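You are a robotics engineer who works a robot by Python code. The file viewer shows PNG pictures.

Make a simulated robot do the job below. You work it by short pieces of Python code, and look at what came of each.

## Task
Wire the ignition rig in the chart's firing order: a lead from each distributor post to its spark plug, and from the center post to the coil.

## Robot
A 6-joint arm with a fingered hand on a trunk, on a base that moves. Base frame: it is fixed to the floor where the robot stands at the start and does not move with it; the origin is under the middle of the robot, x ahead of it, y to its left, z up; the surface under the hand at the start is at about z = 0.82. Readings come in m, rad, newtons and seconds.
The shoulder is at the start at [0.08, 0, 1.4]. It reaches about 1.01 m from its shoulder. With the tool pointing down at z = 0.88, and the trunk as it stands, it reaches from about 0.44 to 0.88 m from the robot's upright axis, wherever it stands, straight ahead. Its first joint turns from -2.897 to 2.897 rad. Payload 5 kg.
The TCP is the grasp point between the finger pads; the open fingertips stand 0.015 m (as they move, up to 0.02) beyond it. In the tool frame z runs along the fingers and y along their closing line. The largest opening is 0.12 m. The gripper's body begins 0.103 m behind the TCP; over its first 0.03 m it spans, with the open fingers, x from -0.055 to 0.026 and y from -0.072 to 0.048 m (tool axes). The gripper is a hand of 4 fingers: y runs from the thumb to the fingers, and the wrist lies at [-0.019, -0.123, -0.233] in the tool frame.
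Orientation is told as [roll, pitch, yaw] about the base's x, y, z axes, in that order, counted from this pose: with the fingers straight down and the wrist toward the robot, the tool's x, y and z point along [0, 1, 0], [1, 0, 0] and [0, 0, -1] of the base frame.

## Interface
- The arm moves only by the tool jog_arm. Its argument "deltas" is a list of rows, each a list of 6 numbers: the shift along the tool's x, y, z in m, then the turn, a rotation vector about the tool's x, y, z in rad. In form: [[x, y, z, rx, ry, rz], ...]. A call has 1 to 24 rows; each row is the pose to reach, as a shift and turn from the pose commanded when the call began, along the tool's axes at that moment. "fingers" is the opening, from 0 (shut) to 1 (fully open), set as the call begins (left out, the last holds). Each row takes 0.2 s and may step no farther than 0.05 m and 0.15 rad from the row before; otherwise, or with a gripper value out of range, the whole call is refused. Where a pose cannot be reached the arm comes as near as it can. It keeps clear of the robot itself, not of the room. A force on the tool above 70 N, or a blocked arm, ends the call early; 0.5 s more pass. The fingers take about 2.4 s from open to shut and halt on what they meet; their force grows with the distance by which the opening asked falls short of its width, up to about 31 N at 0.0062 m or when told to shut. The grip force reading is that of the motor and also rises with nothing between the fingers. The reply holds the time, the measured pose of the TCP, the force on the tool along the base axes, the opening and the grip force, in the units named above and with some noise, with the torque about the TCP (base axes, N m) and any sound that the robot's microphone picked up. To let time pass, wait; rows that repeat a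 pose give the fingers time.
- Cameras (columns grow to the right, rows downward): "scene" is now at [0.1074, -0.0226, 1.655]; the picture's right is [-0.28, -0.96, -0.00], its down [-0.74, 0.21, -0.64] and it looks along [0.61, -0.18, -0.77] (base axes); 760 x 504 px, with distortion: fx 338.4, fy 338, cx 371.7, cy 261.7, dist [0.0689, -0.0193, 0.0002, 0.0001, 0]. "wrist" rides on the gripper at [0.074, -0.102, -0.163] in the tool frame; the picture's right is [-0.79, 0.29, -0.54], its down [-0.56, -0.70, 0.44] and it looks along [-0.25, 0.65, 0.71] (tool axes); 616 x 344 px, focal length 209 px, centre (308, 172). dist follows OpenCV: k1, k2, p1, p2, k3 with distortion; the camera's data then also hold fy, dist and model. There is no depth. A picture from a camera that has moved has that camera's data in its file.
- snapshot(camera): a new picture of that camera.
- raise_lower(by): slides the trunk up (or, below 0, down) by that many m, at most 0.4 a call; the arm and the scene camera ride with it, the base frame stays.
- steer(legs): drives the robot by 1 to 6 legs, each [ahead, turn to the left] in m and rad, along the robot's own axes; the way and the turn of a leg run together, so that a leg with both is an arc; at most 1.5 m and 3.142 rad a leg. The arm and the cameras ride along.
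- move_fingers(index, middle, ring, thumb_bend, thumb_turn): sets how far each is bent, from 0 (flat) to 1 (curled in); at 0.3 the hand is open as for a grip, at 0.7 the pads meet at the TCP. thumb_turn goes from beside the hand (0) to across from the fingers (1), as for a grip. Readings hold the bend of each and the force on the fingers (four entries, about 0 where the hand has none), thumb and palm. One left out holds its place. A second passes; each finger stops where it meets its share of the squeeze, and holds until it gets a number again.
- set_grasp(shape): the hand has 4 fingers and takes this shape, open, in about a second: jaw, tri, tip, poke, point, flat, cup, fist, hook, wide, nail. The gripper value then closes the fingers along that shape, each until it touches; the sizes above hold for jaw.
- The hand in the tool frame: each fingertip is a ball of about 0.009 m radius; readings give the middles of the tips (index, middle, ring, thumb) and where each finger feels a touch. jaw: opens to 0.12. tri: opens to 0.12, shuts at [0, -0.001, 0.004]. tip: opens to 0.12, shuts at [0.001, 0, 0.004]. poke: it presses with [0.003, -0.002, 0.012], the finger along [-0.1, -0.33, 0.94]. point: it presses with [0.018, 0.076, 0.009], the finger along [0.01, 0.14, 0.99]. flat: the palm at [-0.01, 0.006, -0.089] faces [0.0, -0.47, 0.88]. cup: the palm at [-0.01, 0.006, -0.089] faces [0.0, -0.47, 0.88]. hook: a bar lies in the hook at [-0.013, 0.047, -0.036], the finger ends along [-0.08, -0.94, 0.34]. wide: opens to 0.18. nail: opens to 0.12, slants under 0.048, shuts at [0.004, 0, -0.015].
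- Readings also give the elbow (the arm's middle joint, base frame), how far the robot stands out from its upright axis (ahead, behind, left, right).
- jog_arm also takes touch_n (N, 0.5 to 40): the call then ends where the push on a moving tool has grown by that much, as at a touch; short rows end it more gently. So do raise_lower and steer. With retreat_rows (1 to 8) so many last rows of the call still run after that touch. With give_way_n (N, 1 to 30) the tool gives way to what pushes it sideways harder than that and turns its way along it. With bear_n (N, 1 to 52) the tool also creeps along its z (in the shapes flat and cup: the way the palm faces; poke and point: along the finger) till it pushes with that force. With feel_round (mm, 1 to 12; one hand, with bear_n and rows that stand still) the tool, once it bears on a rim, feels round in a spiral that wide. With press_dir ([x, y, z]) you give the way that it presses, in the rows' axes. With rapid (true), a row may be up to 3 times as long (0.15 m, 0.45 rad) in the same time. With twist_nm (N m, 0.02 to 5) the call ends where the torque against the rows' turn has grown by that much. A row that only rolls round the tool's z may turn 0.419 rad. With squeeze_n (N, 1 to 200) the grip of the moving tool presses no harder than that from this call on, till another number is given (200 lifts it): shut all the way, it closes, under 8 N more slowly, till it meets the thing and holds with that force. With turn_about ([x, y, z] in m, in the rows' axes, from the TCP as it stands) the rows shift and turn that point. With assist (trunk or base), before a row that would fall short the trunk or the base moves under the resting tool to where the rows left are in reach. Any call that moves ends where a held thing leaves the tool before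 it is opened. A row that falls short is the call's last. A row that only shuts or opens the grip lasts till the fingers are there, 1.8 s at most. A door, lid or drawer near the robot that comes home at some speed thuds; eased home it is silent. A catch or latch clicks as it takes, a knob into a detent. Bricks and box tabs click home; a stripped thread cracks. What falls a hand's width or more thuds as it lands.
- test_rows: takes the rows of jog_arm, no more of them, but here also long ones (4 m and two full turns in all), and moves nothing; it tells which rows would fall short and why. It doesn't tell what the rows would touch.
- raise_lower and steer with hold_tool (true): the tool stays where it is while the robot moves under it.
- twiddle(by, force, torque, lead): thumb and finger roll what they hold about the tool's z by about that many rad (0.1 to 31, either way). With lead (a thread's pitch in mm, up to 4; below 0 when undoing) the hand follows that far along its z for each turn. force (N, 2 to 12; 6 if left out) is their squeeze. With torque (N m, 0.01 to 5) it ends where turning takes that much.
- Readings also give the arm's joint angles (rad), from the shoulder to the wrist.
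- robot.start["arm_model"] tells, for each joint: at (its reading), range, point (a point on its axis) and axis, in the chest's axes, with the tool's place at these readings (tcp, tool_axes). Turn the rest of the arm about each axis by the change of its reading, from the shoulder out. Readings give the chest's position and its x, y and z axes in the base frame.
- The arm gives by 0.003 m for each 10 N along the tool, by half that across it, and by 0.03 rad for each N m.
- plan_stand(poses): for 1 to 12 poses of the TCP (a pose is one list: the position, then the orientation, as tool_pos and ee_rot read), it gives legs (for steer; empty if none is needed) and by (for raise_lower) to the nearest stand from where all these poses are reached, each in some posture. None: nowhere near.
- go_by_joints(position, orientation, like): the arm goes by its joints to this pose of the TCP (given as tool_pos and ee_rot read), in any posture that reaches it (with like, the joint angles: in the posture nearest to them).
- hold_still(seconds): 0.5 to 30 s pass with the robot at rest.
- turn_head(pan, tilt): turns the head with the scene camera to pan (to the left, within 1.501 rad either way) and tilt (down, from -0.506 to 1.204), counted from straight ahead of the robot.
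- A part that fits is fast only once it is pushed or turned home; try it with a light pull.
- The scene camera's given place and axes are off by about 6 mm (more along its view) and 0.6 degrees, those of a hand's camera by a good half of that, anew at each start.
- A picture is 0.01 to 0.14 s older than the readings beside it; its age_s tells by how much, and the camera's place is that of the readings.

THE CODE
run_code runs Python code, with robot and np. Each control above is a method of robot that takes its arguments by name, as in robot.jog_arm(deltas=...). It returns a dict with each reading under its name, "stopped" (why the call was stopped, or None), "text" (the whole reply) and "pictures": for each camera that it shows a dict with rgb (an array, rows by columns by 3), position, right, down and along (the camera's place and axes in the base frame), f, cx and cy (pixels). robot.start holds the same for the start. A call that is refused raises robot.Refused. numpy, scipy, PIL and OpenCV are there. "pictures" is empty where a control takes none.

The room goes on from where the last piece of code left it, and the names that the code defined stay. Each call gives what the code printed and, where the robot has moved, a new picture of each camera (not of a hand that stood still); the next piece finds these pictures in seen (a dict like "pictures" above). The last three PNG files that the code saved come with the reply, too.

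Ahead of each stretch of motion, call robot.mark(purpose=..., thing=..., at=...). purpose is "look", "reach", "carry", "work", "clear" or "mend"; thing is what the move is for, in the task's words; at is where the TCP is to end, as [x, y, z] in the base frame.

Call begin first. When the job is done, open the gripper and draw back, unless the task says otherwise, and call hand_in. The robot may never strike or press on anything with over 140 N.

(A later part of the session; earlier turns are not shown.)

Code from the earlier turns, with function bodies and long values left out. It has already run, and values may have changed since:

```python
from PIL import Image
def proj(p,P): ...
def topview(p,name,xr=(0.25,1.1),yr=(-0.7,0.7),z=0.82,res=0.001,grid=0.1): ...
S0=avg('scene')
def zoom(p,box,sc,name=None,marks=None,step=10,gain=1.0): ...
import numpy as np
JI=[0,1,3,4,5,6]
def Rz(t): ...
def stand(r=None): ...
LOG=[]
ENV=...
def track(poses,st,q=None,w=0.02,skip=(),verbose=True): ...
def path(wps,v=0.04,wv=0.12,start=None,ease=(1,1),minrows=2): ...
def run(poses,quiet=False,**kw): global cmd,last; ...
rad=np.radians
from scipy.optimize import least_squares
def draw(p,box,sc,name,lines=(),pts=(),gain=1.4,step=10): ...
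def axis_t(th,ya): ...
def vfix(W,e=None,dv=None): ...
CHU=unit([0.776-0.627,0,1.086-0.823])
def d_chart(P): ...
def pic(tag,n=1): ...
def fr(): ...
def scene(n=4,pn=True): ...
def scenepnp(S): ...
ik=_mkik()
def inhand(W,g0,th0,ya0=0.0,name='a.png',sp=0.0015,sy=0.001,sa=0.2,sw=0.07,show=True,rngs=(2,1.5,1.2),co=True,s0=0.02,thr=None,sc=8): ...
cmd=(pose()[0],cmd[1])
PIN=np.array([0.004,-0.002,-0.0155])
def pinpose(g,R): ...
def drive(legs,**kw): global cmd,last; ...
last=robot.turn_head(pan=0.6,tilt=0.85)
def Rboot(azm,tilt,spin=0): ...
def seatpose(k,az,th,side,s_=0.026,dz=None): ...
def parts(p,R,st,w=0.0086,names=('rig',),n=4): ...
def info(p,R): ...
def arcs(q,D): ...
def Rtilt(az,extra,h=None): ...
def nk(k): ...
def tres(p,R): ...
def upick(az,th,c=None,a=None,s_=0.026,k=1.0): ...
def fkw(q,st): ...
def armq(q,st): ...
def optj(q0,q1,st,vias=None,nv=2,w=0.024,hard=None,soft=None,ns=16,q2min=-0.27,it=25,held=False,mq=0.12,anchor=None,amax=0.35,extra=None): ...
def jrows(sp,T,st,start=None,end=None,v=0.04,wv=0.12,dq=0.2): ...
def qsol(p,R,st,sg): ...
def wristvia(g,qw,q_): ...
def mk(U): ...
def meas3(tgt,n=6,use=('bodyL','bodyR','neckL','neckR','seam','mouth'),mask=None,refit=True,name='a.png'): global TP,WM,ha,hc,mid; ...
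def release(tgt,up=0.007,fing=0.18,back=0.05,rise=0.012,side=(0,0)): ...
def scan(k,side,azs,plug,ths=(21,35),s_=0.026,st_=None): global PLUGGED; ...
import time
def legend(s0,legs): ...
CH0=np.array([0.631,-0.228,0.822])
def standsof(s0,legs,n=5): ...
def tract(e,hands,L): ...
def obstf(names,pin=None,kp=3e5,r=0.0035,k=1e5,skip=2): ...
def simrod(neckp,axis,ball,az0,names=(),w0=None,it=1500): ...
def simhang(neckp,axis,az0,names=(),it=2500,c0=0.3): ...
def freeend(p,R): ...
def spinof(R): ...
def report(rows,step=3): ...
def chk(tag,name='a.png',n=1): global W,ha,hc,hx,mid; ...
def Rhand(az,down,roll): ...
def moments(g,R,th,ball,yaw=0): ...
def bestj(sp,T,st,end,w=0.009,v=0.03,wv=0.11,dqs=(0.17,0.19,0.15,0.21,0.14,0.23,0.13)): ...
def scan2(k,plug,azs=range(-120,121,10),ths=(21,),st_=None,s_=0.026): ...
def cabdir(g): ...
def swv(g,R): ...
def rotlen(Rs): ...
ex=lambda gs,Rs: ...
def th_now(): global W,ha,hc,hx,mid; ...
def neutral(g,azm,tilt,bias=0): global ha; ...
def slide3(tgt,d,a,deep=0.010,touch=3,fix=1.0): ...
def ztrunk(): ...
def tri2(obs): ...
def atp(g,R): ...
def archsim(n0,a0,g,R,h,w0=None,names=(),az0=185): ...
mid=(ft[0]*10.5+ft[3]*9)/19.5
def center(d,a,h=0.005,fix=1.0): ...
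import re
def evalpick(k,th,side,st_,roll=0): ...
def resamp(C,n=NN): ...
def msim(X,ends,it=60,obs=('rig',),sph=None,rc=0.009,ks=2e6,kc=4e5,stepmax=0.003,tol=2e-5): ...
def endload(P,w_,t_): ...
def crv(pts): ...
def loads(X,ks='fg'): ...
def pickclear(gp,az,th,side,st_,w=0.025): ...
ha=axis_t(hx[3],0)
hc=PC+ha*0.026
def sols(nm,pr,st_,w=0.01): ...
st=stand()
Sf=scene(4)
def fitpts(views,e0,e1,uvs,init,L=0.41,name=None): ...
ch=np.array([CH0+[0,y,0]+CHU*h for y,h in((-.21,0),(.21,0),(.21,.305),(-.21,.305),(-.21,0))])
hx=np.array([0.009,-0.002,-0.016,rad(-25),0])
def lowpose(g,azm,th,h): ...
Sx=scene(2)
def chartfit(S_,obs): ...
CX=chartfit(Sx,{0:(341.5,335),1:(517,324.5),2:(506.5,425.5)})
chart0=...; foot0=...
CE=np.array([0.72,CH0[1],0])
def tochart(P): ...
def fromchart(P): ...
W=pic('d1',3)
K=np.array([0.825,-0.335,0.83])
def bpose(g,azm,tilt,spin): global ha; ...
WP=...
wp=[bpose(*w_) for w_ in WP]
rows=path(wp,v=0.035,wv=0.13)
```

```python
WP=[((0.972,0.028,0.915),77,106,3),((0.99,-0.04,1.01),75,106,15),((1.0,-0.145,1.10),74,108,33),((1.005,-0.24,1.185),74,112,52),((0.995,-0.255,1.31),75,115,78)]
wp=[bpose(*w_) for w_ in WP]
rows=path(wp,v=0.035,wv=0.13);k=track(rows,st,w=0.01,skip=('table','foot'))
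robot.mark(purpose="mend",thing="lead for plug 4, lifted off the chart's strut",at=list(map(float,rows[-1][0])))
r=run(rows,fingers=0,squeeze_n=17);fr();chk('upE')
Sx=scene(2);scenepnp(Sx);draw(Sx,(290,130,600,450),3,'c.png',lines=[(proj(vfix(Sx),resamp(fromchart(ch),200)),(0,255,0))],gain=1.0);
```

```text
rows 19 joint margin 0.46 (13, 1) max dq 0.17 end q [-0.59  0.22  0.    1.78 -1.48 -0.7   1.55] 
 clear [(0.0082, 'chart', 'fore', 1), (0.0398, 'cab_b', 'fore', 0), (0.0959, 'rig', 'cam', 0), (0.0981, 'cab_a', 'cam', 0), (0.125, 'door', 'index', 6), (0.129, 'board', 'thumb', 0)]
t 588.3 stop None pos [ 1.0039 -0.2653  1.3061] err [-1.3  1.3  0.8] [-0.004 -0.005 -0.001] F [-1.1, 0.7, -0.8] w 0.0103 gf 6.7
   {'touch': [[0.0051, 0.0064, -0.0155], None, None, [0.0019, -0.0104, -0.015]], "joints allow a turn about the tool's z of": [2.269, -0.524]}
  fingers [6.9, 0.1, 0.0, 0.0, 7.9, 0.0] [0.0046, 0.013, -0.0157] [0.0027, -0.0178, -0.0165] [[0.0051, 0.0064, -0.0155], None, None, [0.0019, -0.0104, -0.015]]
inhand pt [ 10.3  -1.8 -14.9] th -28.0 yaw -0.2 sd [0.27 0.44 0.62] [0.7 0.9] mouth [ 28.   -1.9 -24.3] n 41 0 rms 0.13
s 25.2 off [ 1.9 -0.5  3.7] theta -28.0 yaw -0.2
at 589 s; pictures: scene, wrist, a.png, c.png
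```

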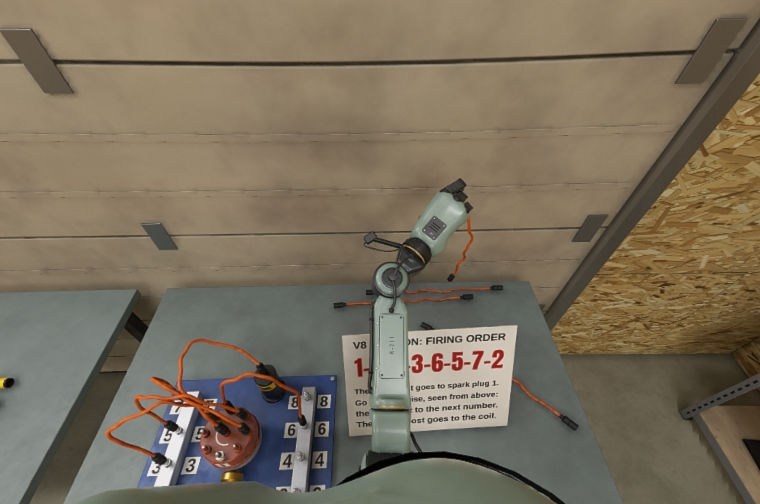

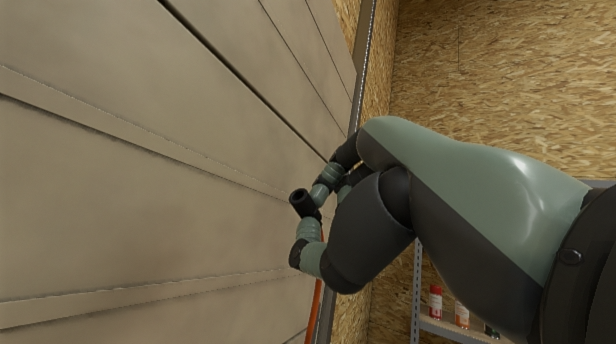

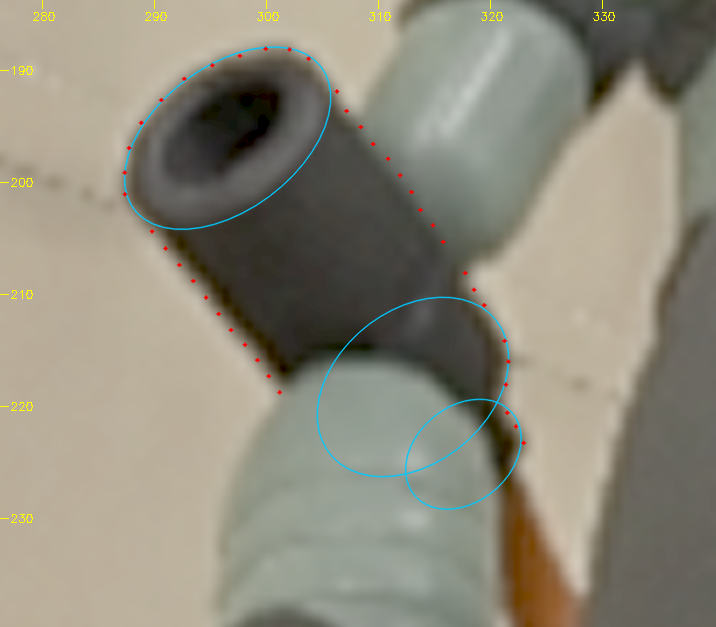

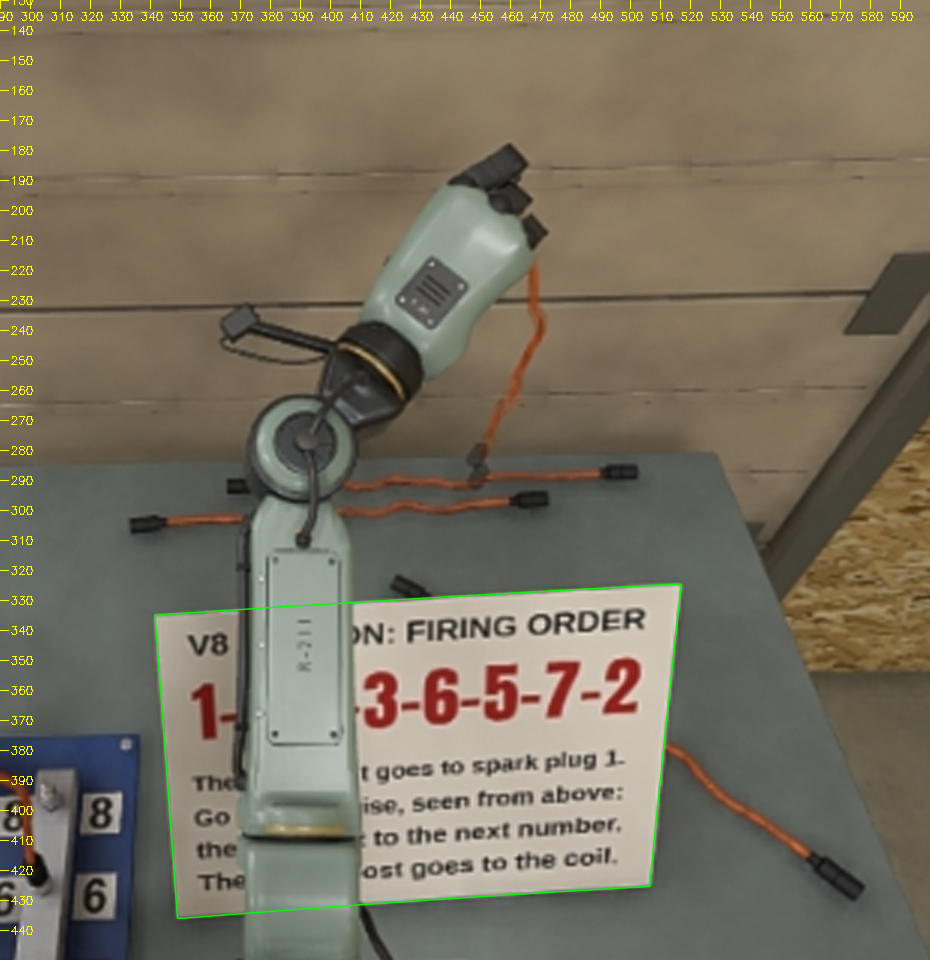

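```python
def npose(g,azm,tilt,ths,bias=0):
    global hx
    h0=hx;hx=hx.copy();hx[3]=rad(ths);r_=neutral(g,azm,tilt,bias);hx=h0;return r_
wp=[npose((0.97,-0.19,1.46),85,122,5),npose((0.92,-0.05,1.59),88,122,24),npose((0.85,0.08,1.62),85,120,30)]
for w_ in wp: print(info(*w_));sols('   ',w_,st)
rows=path(wp,v=0.035,wv=0.12);k=track(rows,st,w=0.01,skip=('table','foot'))
print(np.round(k['qs'],2)[:,4:].tolist())
```

```text
boot azm 122 tilt 116 | fingers az -1 down -3
    [([-0.51, 0.21, 2.0, -1.37, -0.24, 1.89], 0.48), ([-0.51, 0.21, 2.0, 1.77, 0.24, -1.25], 0.48)] [(0.169, 'chart', 'fore'), (0.1904, 'door', 'ttip'), (0.2231, 'cab_b', 'fore')]
boot azm 144 tilt 109 | fingers az 19 down -12
    [([-0.68, 0.31, 2.22, -0.5, -0.22, 1.12], 0.35), ([-0.68, 0.31, 2.22, 2.64, 0.22, -2.03], 0.22)] [(0.2011, 'cab_b', 'fore'), (0.2062, 'chart', 'fore'), (0.2403, 'door', 'ttip')]
boot azm 146 tilt 105 | fingers az 22 down -14
    [([-1.03, 0.29, 2.34, -0.95, -0.35, 1.28], 0.23), ([-1.03, 0.29, 2.34, 2.19, 0.35, -1.86], 0.23)] [(0.1733, 'cab_b', 'fore'), (0.2297, 'chart', 'fore'), (0.2384, 'rig', 'fore')]
rows 18 joint margin 0.23 (17, 3) max dq 0.23 end q [-1.03  0.29  0.    2.34 -0.95 -0.35  1.28] 
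 clear [(0.1175, 'chart', 'fore', 0), (0.165, 'door', 'itip', 0), (0.1733, 'cab_b', 'fore', 17), (0.2384, 'rig', 'fore', 17), (0.2603, 'cab_e', 'fore', 17), (0.2806, 'cab_c', 'fore', 17)]
[[-1.47, -0.67, 1.57], [-1.46, -0.6, 1.62], [-1.45, -0.52, 1.69], [-1.44, -0.43, 1.77], [-1.44, -0.35, 1.85], [-1.43, -0.28, 1.9], [-1.35, -0.23, 1.88], [-1.18, -0.19, 1.75], [-0.95, -0.17, 1.55], [-0.71, -0.17, 1.35], [-0.55, -0.19, 1.19], [-0.48, -0.21, 1.12], [-0.53, -0.23, 1.13], [-0.6, -0.26, 1.15], [-0.69, -0.29, 1.18], [-0.8, -0.32, 1.22], [-0.9, -0.34, 1.26], [-0.95, -0.35, 1.28]]
at 589 s; pictures: none, as the robot has not moved
```

```python
wp=[npose((0.975,-0.195,1.46),72,121,5),npose((0.93,-0.06,1.59),70,122,24),npose((0.86,0.07,1.62),70,120,30)]
for w_ in wp: print(info(*w_));sols('   ',w_,st)
rows=path(wp,v=0.035,wv=0.12);k=track(rows,st,w=0.01,skip=('table','foot'))
assert k['dq']<0.26 and k['margin']>0.1
def polltheta(co=False,name=None):
    global hc,ha,hx,mid,W
    W=pic('t',1);ft=np.array(last['fingertips']);mid=(ft[0]*10.5+ft[3]*9)/19.5
    hc,ha,hx=inhand(W,hx[:3],hx[3],hx[4],co=co,rngs=(3,2,1.5,1.2),name=name,show=False,sa=0.5);s_=(hc-mid)@ha
    print('t %.1f theta %.1f yaw %.1f s %.1f'%(last['t'],np.degrees(hx[3]),np.degrees(hx[4]),s_*1000),np.round((hc-ha*s_-mid)*1000,1),'gf',last['grasp_force'],'w',last['gripper_width'],last.get('touch'));return np.degrees(hx[3])
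robot.mark(purpose="carry",thing="lead for plug 4",at=list(map(float,rows[-1][0])))
r=run(rows,fingers=0,squeeze_n=11);fr();t0=time.time();polltheta(name='a.png');print(time.time()-t0)
```

```text
boot azm 109 tilt 115 | fingers az -14 down -3
    [([-0.6, 0.25, 1.95, -1.66, -0.49, 1.97], 0.52), ([-0.6, 0.25, 1.95, 1.48, 0.49, -1.17], 0.52)] [(0.1603, 'chart', 'fore'), (0.1841, 'door', 'ttip'), (0.2031, 'cab_b', 'fore')]
boot azm 126 tilt 109 | fingers az 1 down -12
    [([-0.8, 0.34, 2.16, -1.37, -0.42, 1.65], 0.4), ([-0.8, 0.34, 2.16, 1.77, 0.42, -1.49], 0.4)] [(0.1803, 'cab_b', 'fore'), (0.1991, 'chart', 'fore'), (0.2285, 'door', 'ttip')]
boot azm 131 tilt 105 | fingers az 7 down -14
    [([-1.11, 0.33, 2.27, -1.45, -0.51, 1.5], 0.3), ([-1.11, 0.33, 2.27, 1.69, 0.51, -1.64], 0.3)] [(0.1596, 'cab_b', 'fore'), (0.2265, 'chart', 'fore'), (0.2359, 'rig', 'fore')]
rows 17 joint margin 0.30 (16, 3) max dq 0.11 end q [-1.11  0.33  0.    2.27 -1.45 -0.51  1.5 ] 
 clear [(0.1174, 'chart', 'fore', 0), (0.1596, 'cab_b', 'fore', 16), (0.1652, 'door', 'itip', 0), (0.2359, 'rig', 'fore', 16), (0.2464, 'cab_e', 'fore', 16), (0.2654, 'cab_c', 'fore', 16)]
t 592.8 stop None pos [0.8705 0.069  1.6256] err [-4.9  1.7  1.7] [ 0.001 -0.002 -0.005] F [0.1, -0.4, -0.7] w 0.0103 gf 4.9
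   {'touch': [[0.0053, 0.0069, -0.0147], None, None, [0.0037, -0.0104, -0.0157]], "joints allow a turn about the tool's z of": [2.269, -0.349]}
  fingers [9.1, 0.1, 0.0, 0.1, 8.8, 0.0] [0.0046, 0.013, -0.0157] [0.0027, -0.0178, -0.0165] [[0.0053, 0.0069, -0.0147], None, None, [0.0037, -0.0104, -0.0157]]
t 592.8 theta -17.2 yaw 3.7 s 24.9 [ 1.3 -0.6  4. ] gf 4.9 w 0.0103 [[0.0053, 0.0069, -0.0147], None, None, [0.0037, -0.0104, -0.0157]]
0.9216213226318359
at 593 s; pictures: scene, wrist, a.png
```

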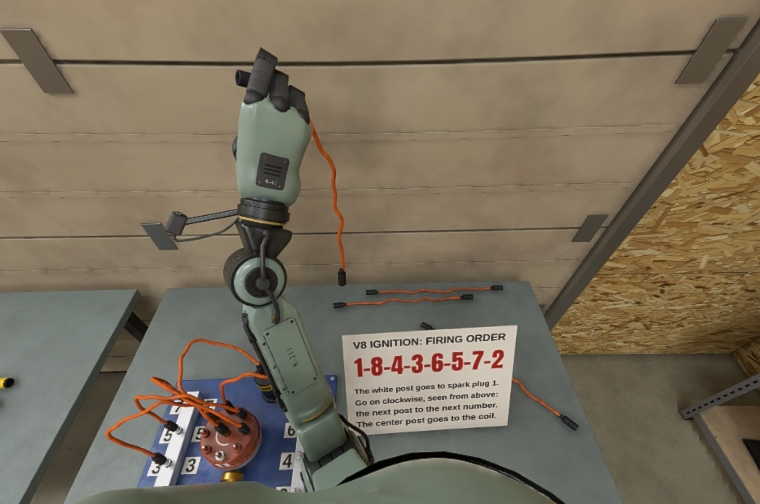

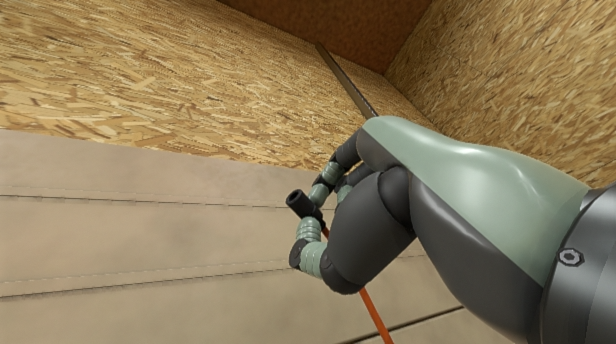

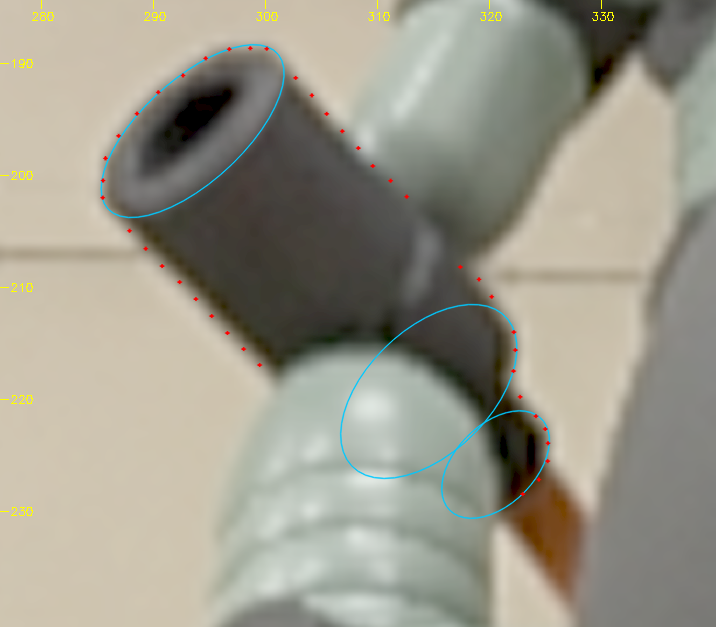

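```python
robot.mark(purpose="carry",thing="lead for plug 4",at=[0.57,0.29,1.62])
r=drive([[-0.37,0]]);print(list(last['pictures']));polltheta(name='a.png')
```

```text
stand [-0.0221  0.1724 -0.6326  1.5513] None
t 595.3 stop None pos [0.5696 0.2851 1.6255] err [-6.2  3.1  1.2] [ 0.001 -0.004 -0.003] F [-0.4, 0.1, -0.5] w 0.0105 gf 5.1
   {'touch': [[0.0052, 0.0071, -0.0151], None, None, [0.0022, -0.0097, -0.0158]]}
[]
t 595.3 theta -1.4 yaw 2.7 s 25.5 [ 0.1 -0.1  4.5] gf 5.1 w 0.0105 [[0.0052, 0.0071, -0.0151], None, None, [0.0022, -0.0097, -0.0158]]
at 595 s; pictures: scene, wrist, a.png
```

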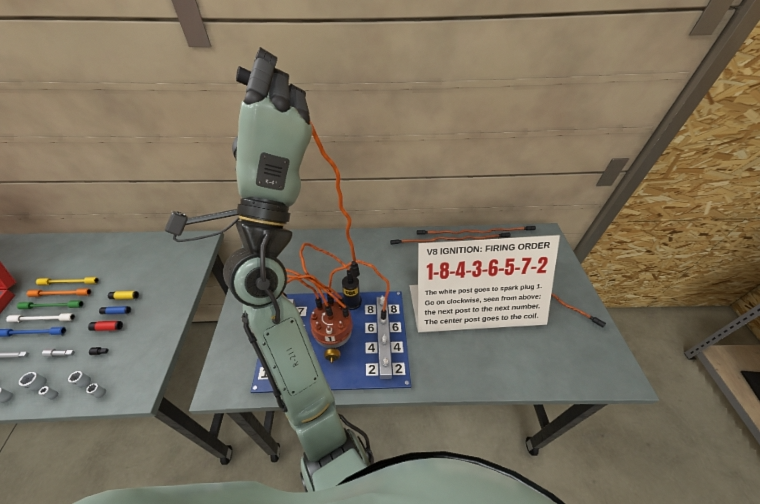

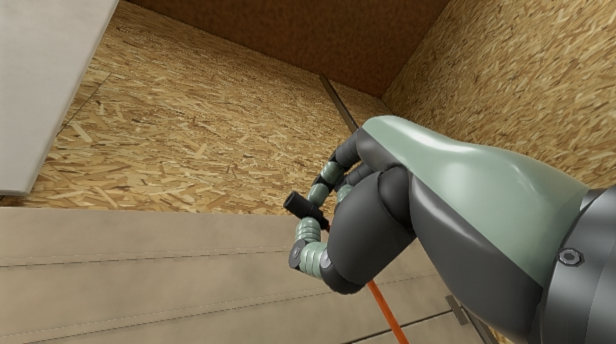

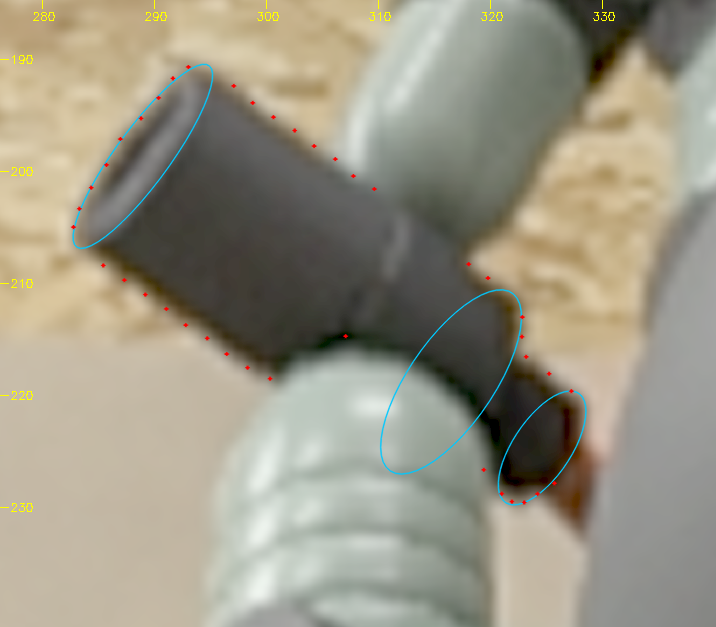

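```python
st=stand()
wp=[npose((0.525,0.31,1.57),40,120,40),npose((0.50,0.325,1.42),12,116,45)]
for w_ in wp: print(info(*w_));sols('   ',w_,st)
rows=path(wp,v=0.025,wv=0.07);k=track(rows,st,w=0.01)
assert k['dq']<0.26 and k['margin']>0.05
robot.mark(purpose="carry",thing="lead for plug 4, to its distributor post",at=list(map(float,rows[-1][0])))
r=run(rows);hx[3]+=rad(12);polltheta(name='a.png')
```

```text
boot azm 87 tilt 115 | fingers az -14 down -19
    [([-1.29, 0.27, 2.09, -2.18, -0.83, 1.8], 0.47), ([-1.29, 0.27, 2.09, 0.96, 0.83, -1.34], 0.47)] [(0.292, 'cab_d', 'fore'), (0.3278, 'cab_c', 'fore'), (0.3369, 'cab_e', 'fore')]
boot azm 62 tilt 110 | fingers az -36 down -18
    [([-1.39, 0.21, 1.7, -2.47, -1.39, 1.78], 0.39), ([-1.39, 0.21, 1.7, 0.67, 1.39, -1.36], 0.48)] [(0.2031, 'cab_d', 'fore'), (0.2453, 'cab_c', 'fore'), (0.2681, 'cab_e', 'fore')]
rows 14 joint margin 0.35 (2, 3) max dq 0.16 end q [-1.39  0.21  0.    1.7  -2.47 -1.39  1.78] 
 clear [(0.2031, 'cab_d', 'fore', 13), (0.2453, 'cab_c', 'wrist', 13), (0.2681, 'cab_e', 'fore', 13), (0.2737, 'cab_a', 'wrist', 13), (0.3023, 'rig', 'fore', 13), (0.3112, 'table2', 'fore', 13)]
t 598.8 stop None pos [0.5059 0.3139 1.423 ] err [-3.3  1.  -2.4] [ 0.002 -0.008 -0.005] F [-0.7, 0.3, -0.1] w 0.0106 gf 5.2
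   {'touch': [[0.0046, 0.0062, -0.0147], None, None, [0.0031, -0.0094, -0.0162]], "joints allow a turn about the tool's z of": [1.571, -4.189]}
t 598.8 theta 10.2 yaw 2.6 s 25.9 [-0.8  0.1  4.7] gf 5.2 w 0.0106 [[0.0046, 0.0062, -0.0147], None, None, [0.0031, -0.0094, -0.0162]]
at 599 s; pictures: scene, wrist, a.png
```

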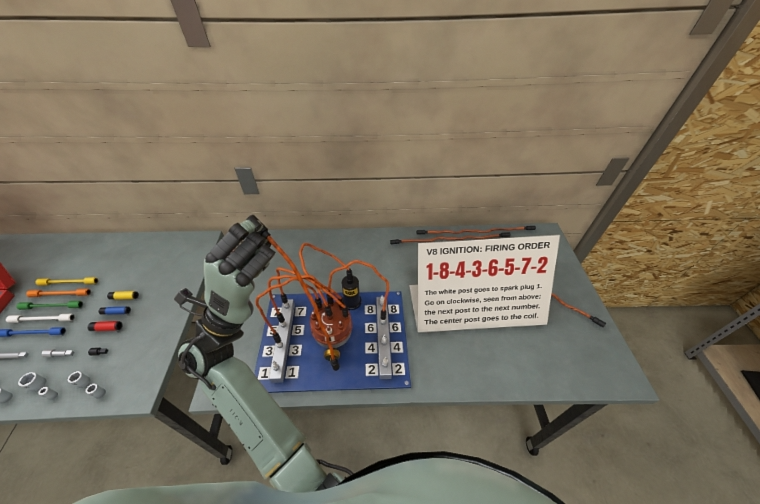

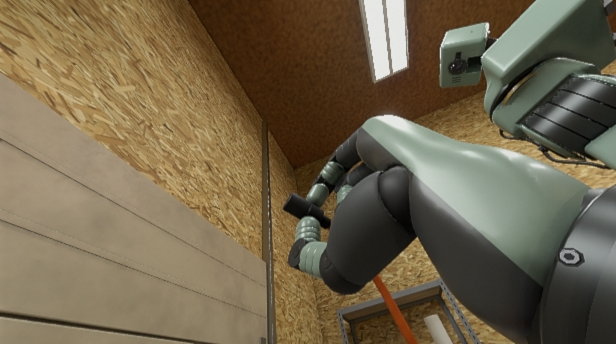

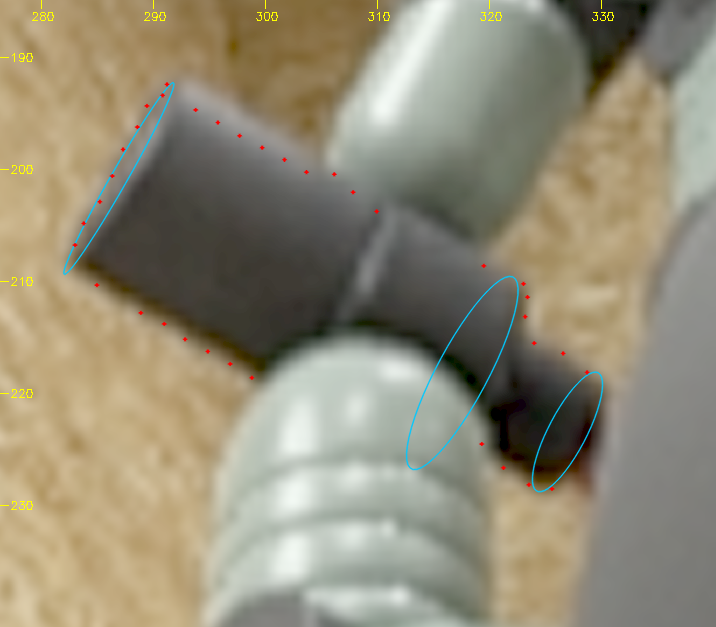

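```python
for th in(10,15,22):
    for az in(-50,-60,-70):
        pr=seatpose('P2',az,th,-1);print(th,az,parts(*pr,st,names=('rig','board','cab_d','cab_e','cab_a','cab_c'),n=6),[np.round(u[0][JI],2).tolist() for u in ik(*pr,st,False) if u[0][5]<0])
```

```text
10 -50 [('rig:thumb', 4), ('rig:ttip', 6), ('rig:itip', 7), ('rig:index', 11), ('cab_d:palm', 23), ('cab_d:itip', 25)] [[-1.3, 0.17, 1.21, -1.55, -0.88, 0.24]]
10 -60 [('rig:thumb', 5), ('rig:ttip', 6), ('rig:itip', 7), ('rig:index', 11), ('cab_d:palm', 17), ('cab_d:itip', 23)] [[-1.34, 0.28, 1.06, -1.53, -1.09, 0.3]]
10 -70 [('rig:thumb', 6), ('rig:ttip', 6), ('rig:itip', 7), ('cab_d:palm', 7), ('rig:index', 11), ('cab_d:thumb', 18)] [[-1.36, 0.42, 0.84, -1.52, -1.27, 0.39]]
15 -50 [('rig:thumb', 5), ('rig:ttip', 7), ('rig:itip', 7), ('rig:index', 11), ('cab_d:palm', 24), ('cab_d:itip', 25)] [[-1.29, 0.15, 1.29, -1.41, -0.86, 0.15]]
15 -60 [('rig:thumb', 5), ('rig:ttip', 7), ('rig:itip', 7), ('rig:index', 11), ('cab_d:palm', 18), ('cab_d:itip', 23)] [[-1.33, 0.26, 1.14, -1.42, -1.06, 0.24]]
15 -70 [('rig:thumb', 6), ('rig:ttip', 7), ('rig:itip', 7), ('cab_d:palm', 9), ('rig:index', 11), ('cab_d:thumb', 20)] [[-1.35, 0.38, 0.95, -1.43, -1.24, 0.34]]
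22 -50 [('rig:thumb', 6), ('rig:itip', 7), ('rig:ttip', 7), ('rig:index', 12), ('cab_d:itip', 25), ('cab_d:curl', 25)] [[-1.26, 0.14, 1.38, -1.21, -0.84, 0.03]]
22 -60 [('rig:thumb', 6), ('rig:itip', 7), ('rig:ttip', 7), ('rig:index', 12), ('cab_d:curl', 22), ('cab_d:palm', 22)] [[-1.31, 0.24, 1.25, -1.27, -1.04, 0.16]]
22 -70 [('rig:itip', 7), ('rig:ttip', 7), ('rig:thumb', 7), ('rig:index', 11), ('cab_d:palm', 13), ('cab_d:curl', 18)] [[-1.33, 0.35, 1.09, -1.3, -1.21, 0.27]]
at 599 s; pictures: none, as the robot has not moved
```

```python
wp=[npose((0.50,0.325,1.36),38,98,16),npose((0.50,0.325,1.29),30,76,14,3)]
for w_ in wp: print(info(*w_));sols('   ',w_,st)
rows=path(wp,v=0.025,wv=0.09);k=track(rows,st,w=0.01)
assert k['dq']<0.26 and k['margin']>0.05
robot.mark(purpose="carry",thing="lead for plug 4, to its distributor post",at=list(map(float,rows[-1][0])))
r=run(rows,fingers=0,squeeze_n=20);fr();polltheta(name='a.png')
```

```text
boot azm 44 tilt 101 | fingers az -36 down -2
    [([-1.48, 0.13, 1.77, -2.22, -1.37, 1.47], 0.4), ([-1.48, 0.13, 1.77, 0.92, 1.37, -1.67], 0.4)] [(0.2065, 'cab_d', 'thumb'), (0.2363, 'cab_c', 'thumb'), (0.2442, 'cab_e', 'thumb')]
boot azm 34 tilt 78 | fingers az -46 down 1
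    [([-1.51, 0.09, 1.68, -2.16, -1.39, 1.14], 0.36), ([-1.51, 0.09, 1.68, 0.98, 1.39, -2.0], 0.36)] [(0.1608, 'cab_d', 'thumb'), (0.1925, 'cab_c', 'thumb'), (0.1985, 'cab_e', 'thumb')]
rows 11 joint margin 0.36 (10, 1) max dq 0.08 end q [-1.51  0.09  0.    1.68 -2.16 -1.39  1.14] 
 clear [(0.1608, 'cab_d', 'thumb', 10), (0.1925, 'cab_c', 'thumb', 10), (0.1985, 'cab_e', 'thumb', 10), (0.2028, 'cab_a', 'thumb', 10), (0.235, 'cab_b', 'thumb', 10), (0.2577, 'rig', 'cam', 10)]
t 601.6 stop None pos [0.5068 0.314  1.2935] err [-1.6  2.5  0.7] [ 0.004 -0.007 -0.007] F [-0.7, 0.3, -0.2] w 0.0098 gf 11.0
   {'touch': [[0.0059, 0.0069, -0.0148], None, None, [0.0021, -0.0106, -0.0158]], "joints allow a turn about the tool's z of": [0.873, -2.618]}
  fingers [9.7, 0.0, 0.0, 0.0, 9.3, 0.1] [0.0046, 0.013, -0.0157] [0.0025, -0.0174, -0.0157] [[0.0059, 0.0069, -0.0148], None, None, [0.0021, -0.0106, -0.0158]]
t 601.6 theta 13.9 yaw 3.1 s 27.0 [-0.8 -0.3  3.3] gf 11.0 w 0.0098 [[0.0059, 0.0069, -0.0148], None, None, [0.0021, -0.0106, -0.0158]]
at 602 s; pictures: scene, wrist, a.png
```

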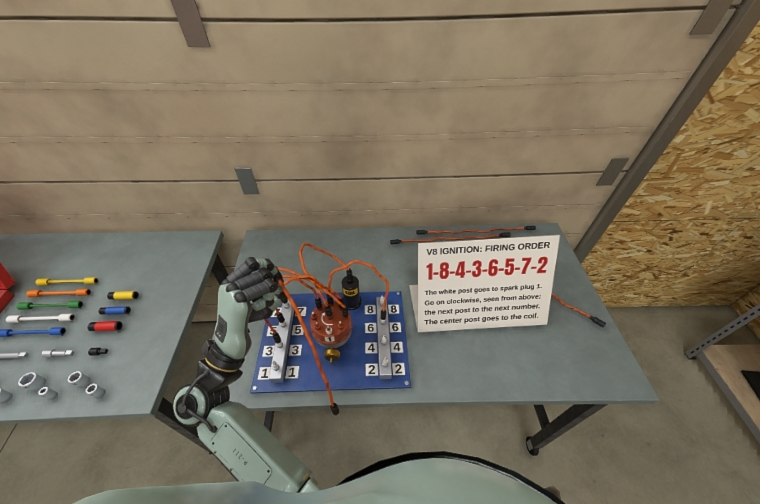

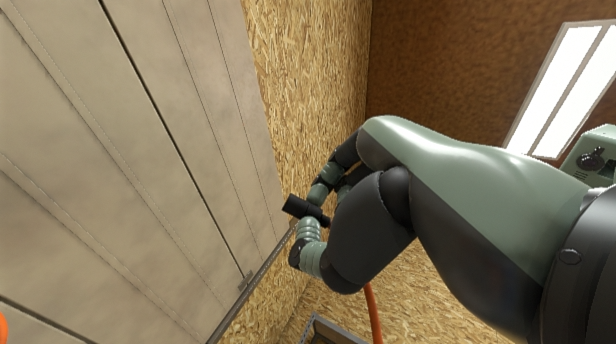

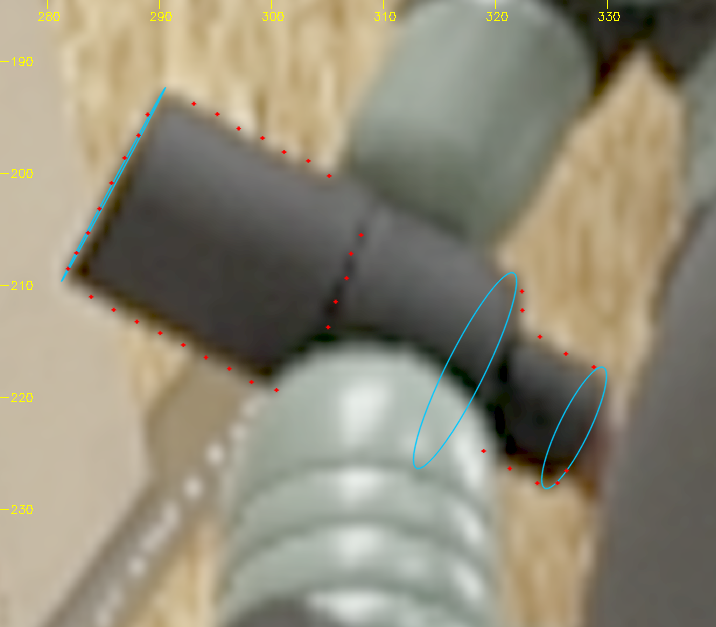

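```python
o=[]
for t in LOG:
    m=re.search(r'^t: ([\d.]+)',t)
    if m and float(m.group(1))>380:
        o.append('%s:%s/%s'%(m.group(1),re.search(r'grasp_force: ([\d.-]+)',t).group(1),re.search(r'gripper_width: ([\d.-]+)',t).group(1)))
print(' '.join(o));print(LOG[-1]);print([l for t in LOG for l in t.split('\n') if 'squeez' in l][:5])
```

```text
382.5:0.0/0.0242 385.9:0.0/0.0242 387.8:0.0/0.0242 389.8:12.3/0.0118 392.8:16.5/0.0099 394.1:15.9/0.0106 396.0:15.9/0.0103 397.4:20.0/0.0099 398.4:0.1/0.0223 399.9:0.2/0.0214 402.5:0.1/0.025 409.2:0.1/0.025 411.4:0.0/0.025 413.8:7.8/0.0122 417.6:16.1/0.0092 419.9:16.4/0.0098 422.3:15.6/0.0091 431.2:16.3/0.0089 434.0:3.1/0.0097 438.4:18.2/0.0086 443.0:18.1/0.0087 446.6:11.3/0.0091 450.5:11.2/0.009 457.3:17.2/0.009 466.2:17.3/0.0082 468.8:16.8/0.0081 470.7:0.0/0.0274 474.7:0.0/0.0274 478.0:0.0/0.0274 480.1:0.0/0.0269 482.6:5.8/0.0114 486.9:7.8/0.0099 491.3:2.7/0.0 494.0:0.1/0.0247 495.9:0.2/0.0247 498.1:8.0/0.0115 499.2:18.7/0.0103 504.5:19.0/0.0102 514.1:19.0/0.0093 517.8:13.6/0.0095 518.3:12.9/0.0092 518.8:13.4/0.0092 519.3:12.1/0.0092 526.0:19.8/0.0098 529.1:19.9/0.0097 531.2:20.0/0.0097 536.4:19.9/0.0091 542.0:19.9/0.0093 543.7:21.9/0.0096 545.1:0.1/0.0199 546.6:0.1/0.0206 552.2:0.0/0.0361 553.7:0.1/0.0361 555.3:0.0/0.0269 557.2:7.8/0.012 561.0:18.2/0.009 562.3:18.2/0.0087 563.9:18.0/0.0087 565.4:21.3/0.0081 566.5:0.2/0.0232 567.9:0.1/0.0223 570.8:0.0/0.0252 576.8:0.1/0.0252 579.0:0.1/0.0253 581.2:7.8/0.013 583.8:3.7/0.0115 588.3:6.7/0.0103 592.8:4.9/0.0103 598.8:5.2/0.0106 601.6:11.0/0.0098
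t: 601.6
tool_pos: [0.5068, 0.314, 1.2935]
ee_rot: [-1.542, -1.329, 0.738]
wrist_force: [-0.7, 0.3, -0.2]
ft_torque: [-0.01, -0.04, 0.01]
gripper_width: 0.0098
grasp_force: 11.0
shape: nail
bend: [0.74, 1.0, 1.0, 0.48, 1.0]
finger forces: [9.7, 0.0, 0.0, 0.0, 9.3, 0.1]
fingertips: [[0.0046, 0.013, -0.0157], [-0.011, -0.0032, -0.0686], [-0.033, -0.0047, -0.0783], [0.0025, -0.0174, -0.0157]]
touch: [[0.0059, 0.0069, -0.0148], -, -, [0.0021, -0.0106, -0.0158]]
joint angles: [-1.52, 0.098, 0.0, 1.674, -2.171, -1.41, 1.141]
elbow: [0.0941, 0.1823, 1.1468]
joints allow a turn about the tool's z of: [0.873, -2.618]
trunk travel left (down, up): [-0.831, 0.009]
robot x, y, heading: [-0.0178, 0.171, -0.633]
stands out: [0.34, 0.296, 0.519, 0.338]
chest position: [-0.0199, 0.1719, 1.5511]
chest axes: [[0.8065, -0.5912, 0.0], [0.5912, 0.8065, -0.0001], [0.0001, 0.0001, 1.0]]
head pan, tilt: [0.6, 0.85]
[]
at 602 s; pictures: none, as the robot has not moved
```

```python
wp=[npose((0.505,0.335,1.17),26,52,14,4),npose((0.545,0.335,1.07),23,32,14,4)]
for w_ in wp: print(info(*w_),np.round(freeend(*w_),3));sols('   ',w_,st)
rows=path(wp,v=0.022,wv=0.08);k=track(rows,st,w=0.01)
assert k['dq']<0.26 and k['margin']>0.05
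robot.mark(purpose="carry",thing="lead for plug 4, to its distributor post",at=list(map(float,rows[-1][0])))
r=run(rows,fingers=0,squeeze_n=30);fr();polltheta(name='a.png')
```

```text
boot azm 26 tilt 55 | fingers az -51 down 5 [0.34  0.253 0.812]
    [([-1.55, 0.07, 1.5, -1.98, -1.4, 0.92], 0.34), ([-1.55, 0.07, 1.5, 1.16, 1.4, -2.23], 0.34)] [(0.0966, 'cab_d', 'index'), (0.1303, 'cab_c', 'itip'), (0.1386, 'cab_e', 'itip')]
boot azm 23 tilt 35 | fingers az -56 down 10 [0.365 0.257 0.746]
    [([-1.49, 0.17, 1.24, -1.8, -1.34, 0.78], 0.44), ([-1.49, 0.17, 1.24, 1.34, 1.34, -2.36], 0.44)] [(0.024, 'cab_d', 'index'), (0.0564, 'cab_c', 'index'), (0.075, 'cab_e', 'index')]
rows 13 joint margin 0.34 (4, 1) max dq 0.05 end q [-1.49  0.17  0.    1.24 -1.8  -1.34  0.78] 
 clear [(0.024, 'cab_d', 'index', 12), (0.0564, 'cab_c', 'index', 12), (0.075, 'cab_e', 'index', 12), (0.0761, 'cab_a', 'itip', 12), (0.0872, 'rig', 'thumb', 12), (0.1277, 'cab_b', 'itip', 12)]
t 605.0 stop None pos [0.5527 0.3247 1.0709] err [-0.8  3.3 -0.9] [-0.002  0.    -0.004] F [0.1, 0.2, -0.6] w 0.0093 gf 19.0
   {'touch': [[0.0048, 0.0067, -0.0152], None, None, [0.0031, -0.0101, -0.016]], "joints allow a turn about the tool's z of": [0.698, -2.967]}
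  fingers [28.1, 0.1, 0.0, 0.0, 27.4, 0.0] [0.0048, 0.0115, -0.0153] [0.0029, -0.016, -0.0176] [[0.0048, 0.0067, -0.0152], None, None, [0.0031, -0.0101, -0.016]]
t 605.0 theta 8.8 yaw -2.7 s 26.6 [-0.6  1.1  4.5] gf 19.0 w 0.0093 [[0.0048, 0.0067, -0.0152], None, None, [0.0031, -0.0101, -0.016]]
at 605 s; pictures: scene, wrist, a.png
```

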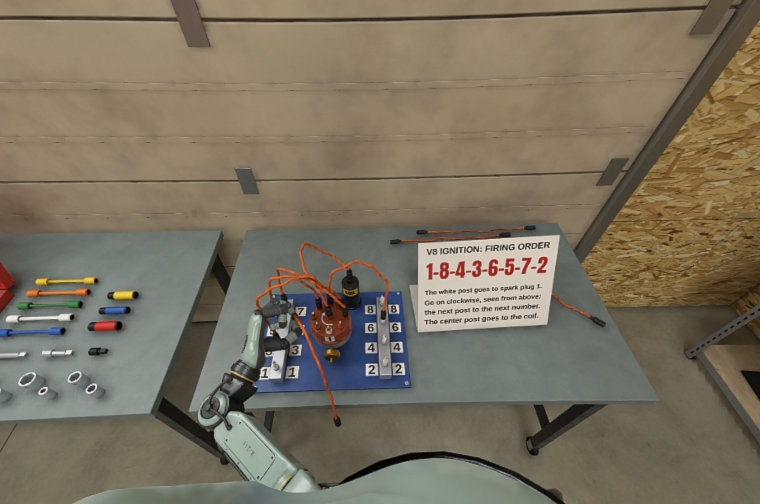

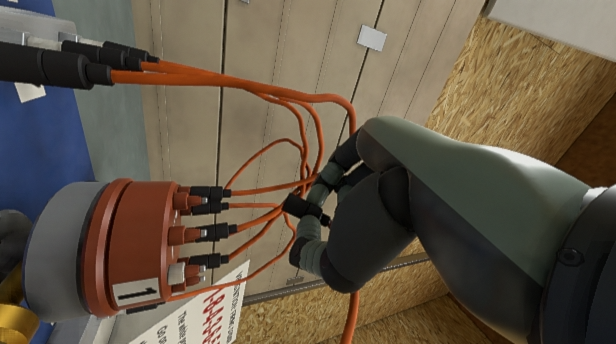

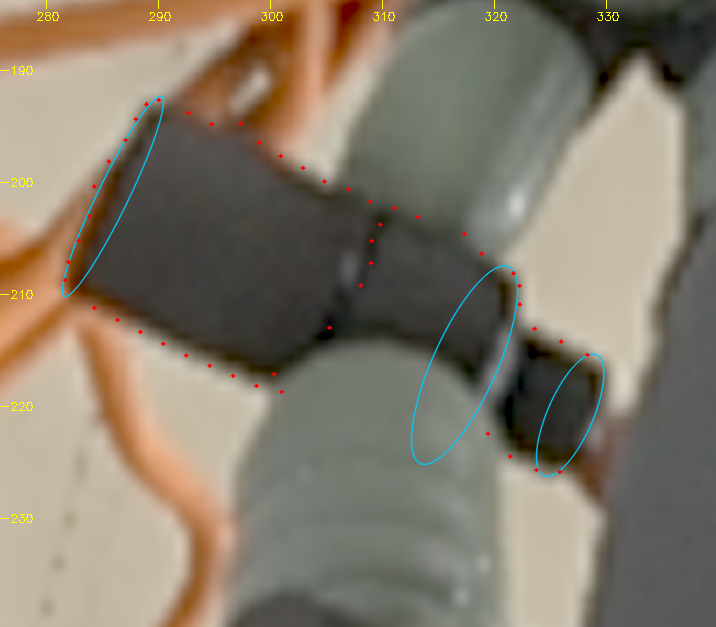

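```python
ha=axis_t(rad(14),rad(-2));hc=mid+ha*0.0265+np.array([0,0,0.001])
d,a=meas3('P2',n=3,mask=mk)
```

```text
mouth [28.4  2.4 -6.1] axis [0.942 0.168 0.291] sd [0.5 0.9 1.2] [0.8 1.9] {'bodyL': (16, -0.1), 'bodyR': (2, -0.26), 'neckL': (3, 0.33), 'seam': (8, -0.04), 'mouth': (2, 0.26)}
s 26.7 off [-0.6 -0.9  2.5] theta 17.2 yaw 9.7
pnp (49, 0.28172385654737386) true-cmd [-0.5  3.  -1.2] true-read [ 0.4 -0.3 -0.4] | mouth-tip [-48.6  32.8  66.3] lat 2.2 along -58.5 axis [ 0.63  0.22 -0.74] tilt 42.2
at 608 s; pictures: a.png, c.png
```

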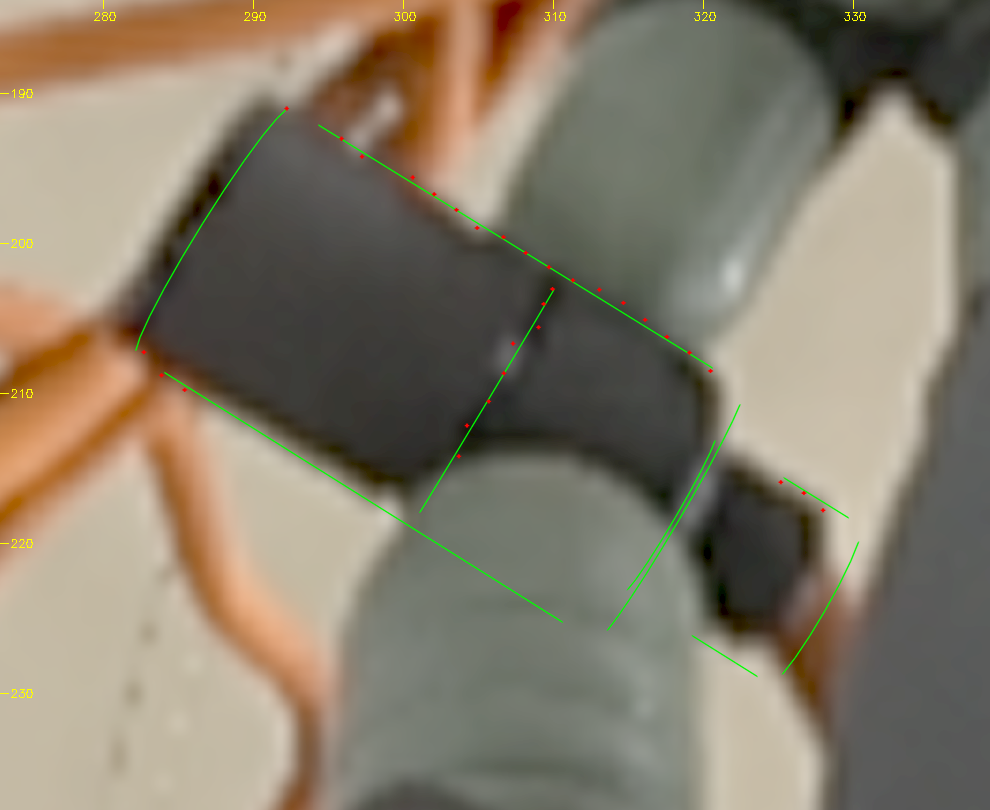

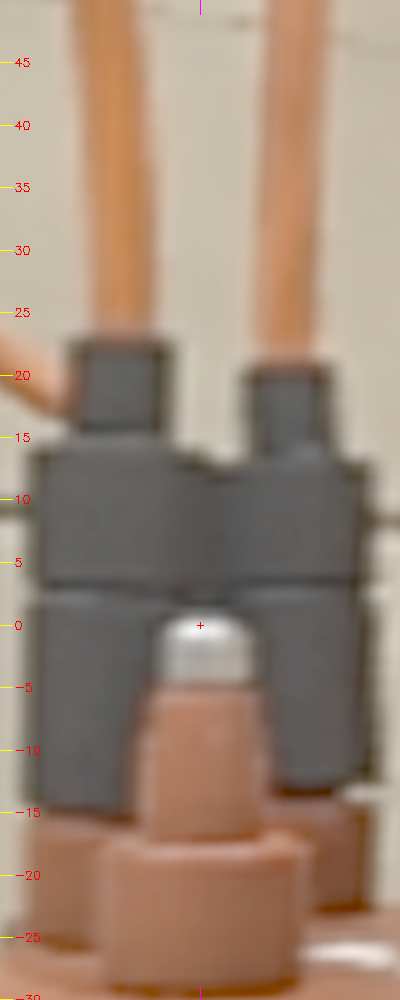

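```python
ims=[]
for i in range(3):
    x=robot.snapshot(camera='wrist');print({k:v for k,v in x.items() if k not in('pictures','text')} if i==0 else (x['t'],x.get('grasp_force'),x.get('gripper_width')));ims.append(zoom(x['pictures']['wrist'],(272,182,338,238),8,gain=2.0))
Image.fromarray(np.hstack(ims)).save('a.png')
```

```text
{'stopped': None, 'taken': ''}
Traceback (most recent call last):
  File "code360", line 3, in <module>
    x=robot.snapshot(camera='wrist');print({k:v for k,v in x.items() if k not in('pictures','text')} if i==0 else (x['t'],x.get('grasp_force'),x.get('gripper_width')));ims.append(zoom(x['pictures']['wrist'],(272,182,338,238),8,gain=2.0))
                                                                                                                   ~^^^^^
KeyError: 't'
at 611 s; pictures: none, as the robot has not moved
```

```python
r=run([cmd],fingers=0,squeeze_n=22);fr();W=pic('t',1);zoom(W,(272,182,338,238),14,'a.png',gain=2.0);
```

```text
t 614.8 stop None pos [0.5528 0.3247 1.071 ] err [-0.7  3.3 -0.8] [ 0.002 -0.    -0.003] F [-0.7, 0.3, 0.6] w 0.0094 gf 23.5
   {'mean force': [-0.66, -0.28, 0.05], 'touch': [[0.004, 0.0066, -0.0154], None, None, [0.0028, -0.0104, -0.0157]], "joints allow a turn about the tool's z of": [0.698, -2.967]}
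  fingers [24.1, 0.1, 0.0, 0.1, 23.9, 0.0] [0.0048, 0.0127, -0.0149] [0.0029, -0.016, -0.0176] [[0.004, 0.0066, -0.0154], None, None, [0.0028, -0.0104, -0.0157]]
at 615 s; pictures: scene, wrist, a.png
```

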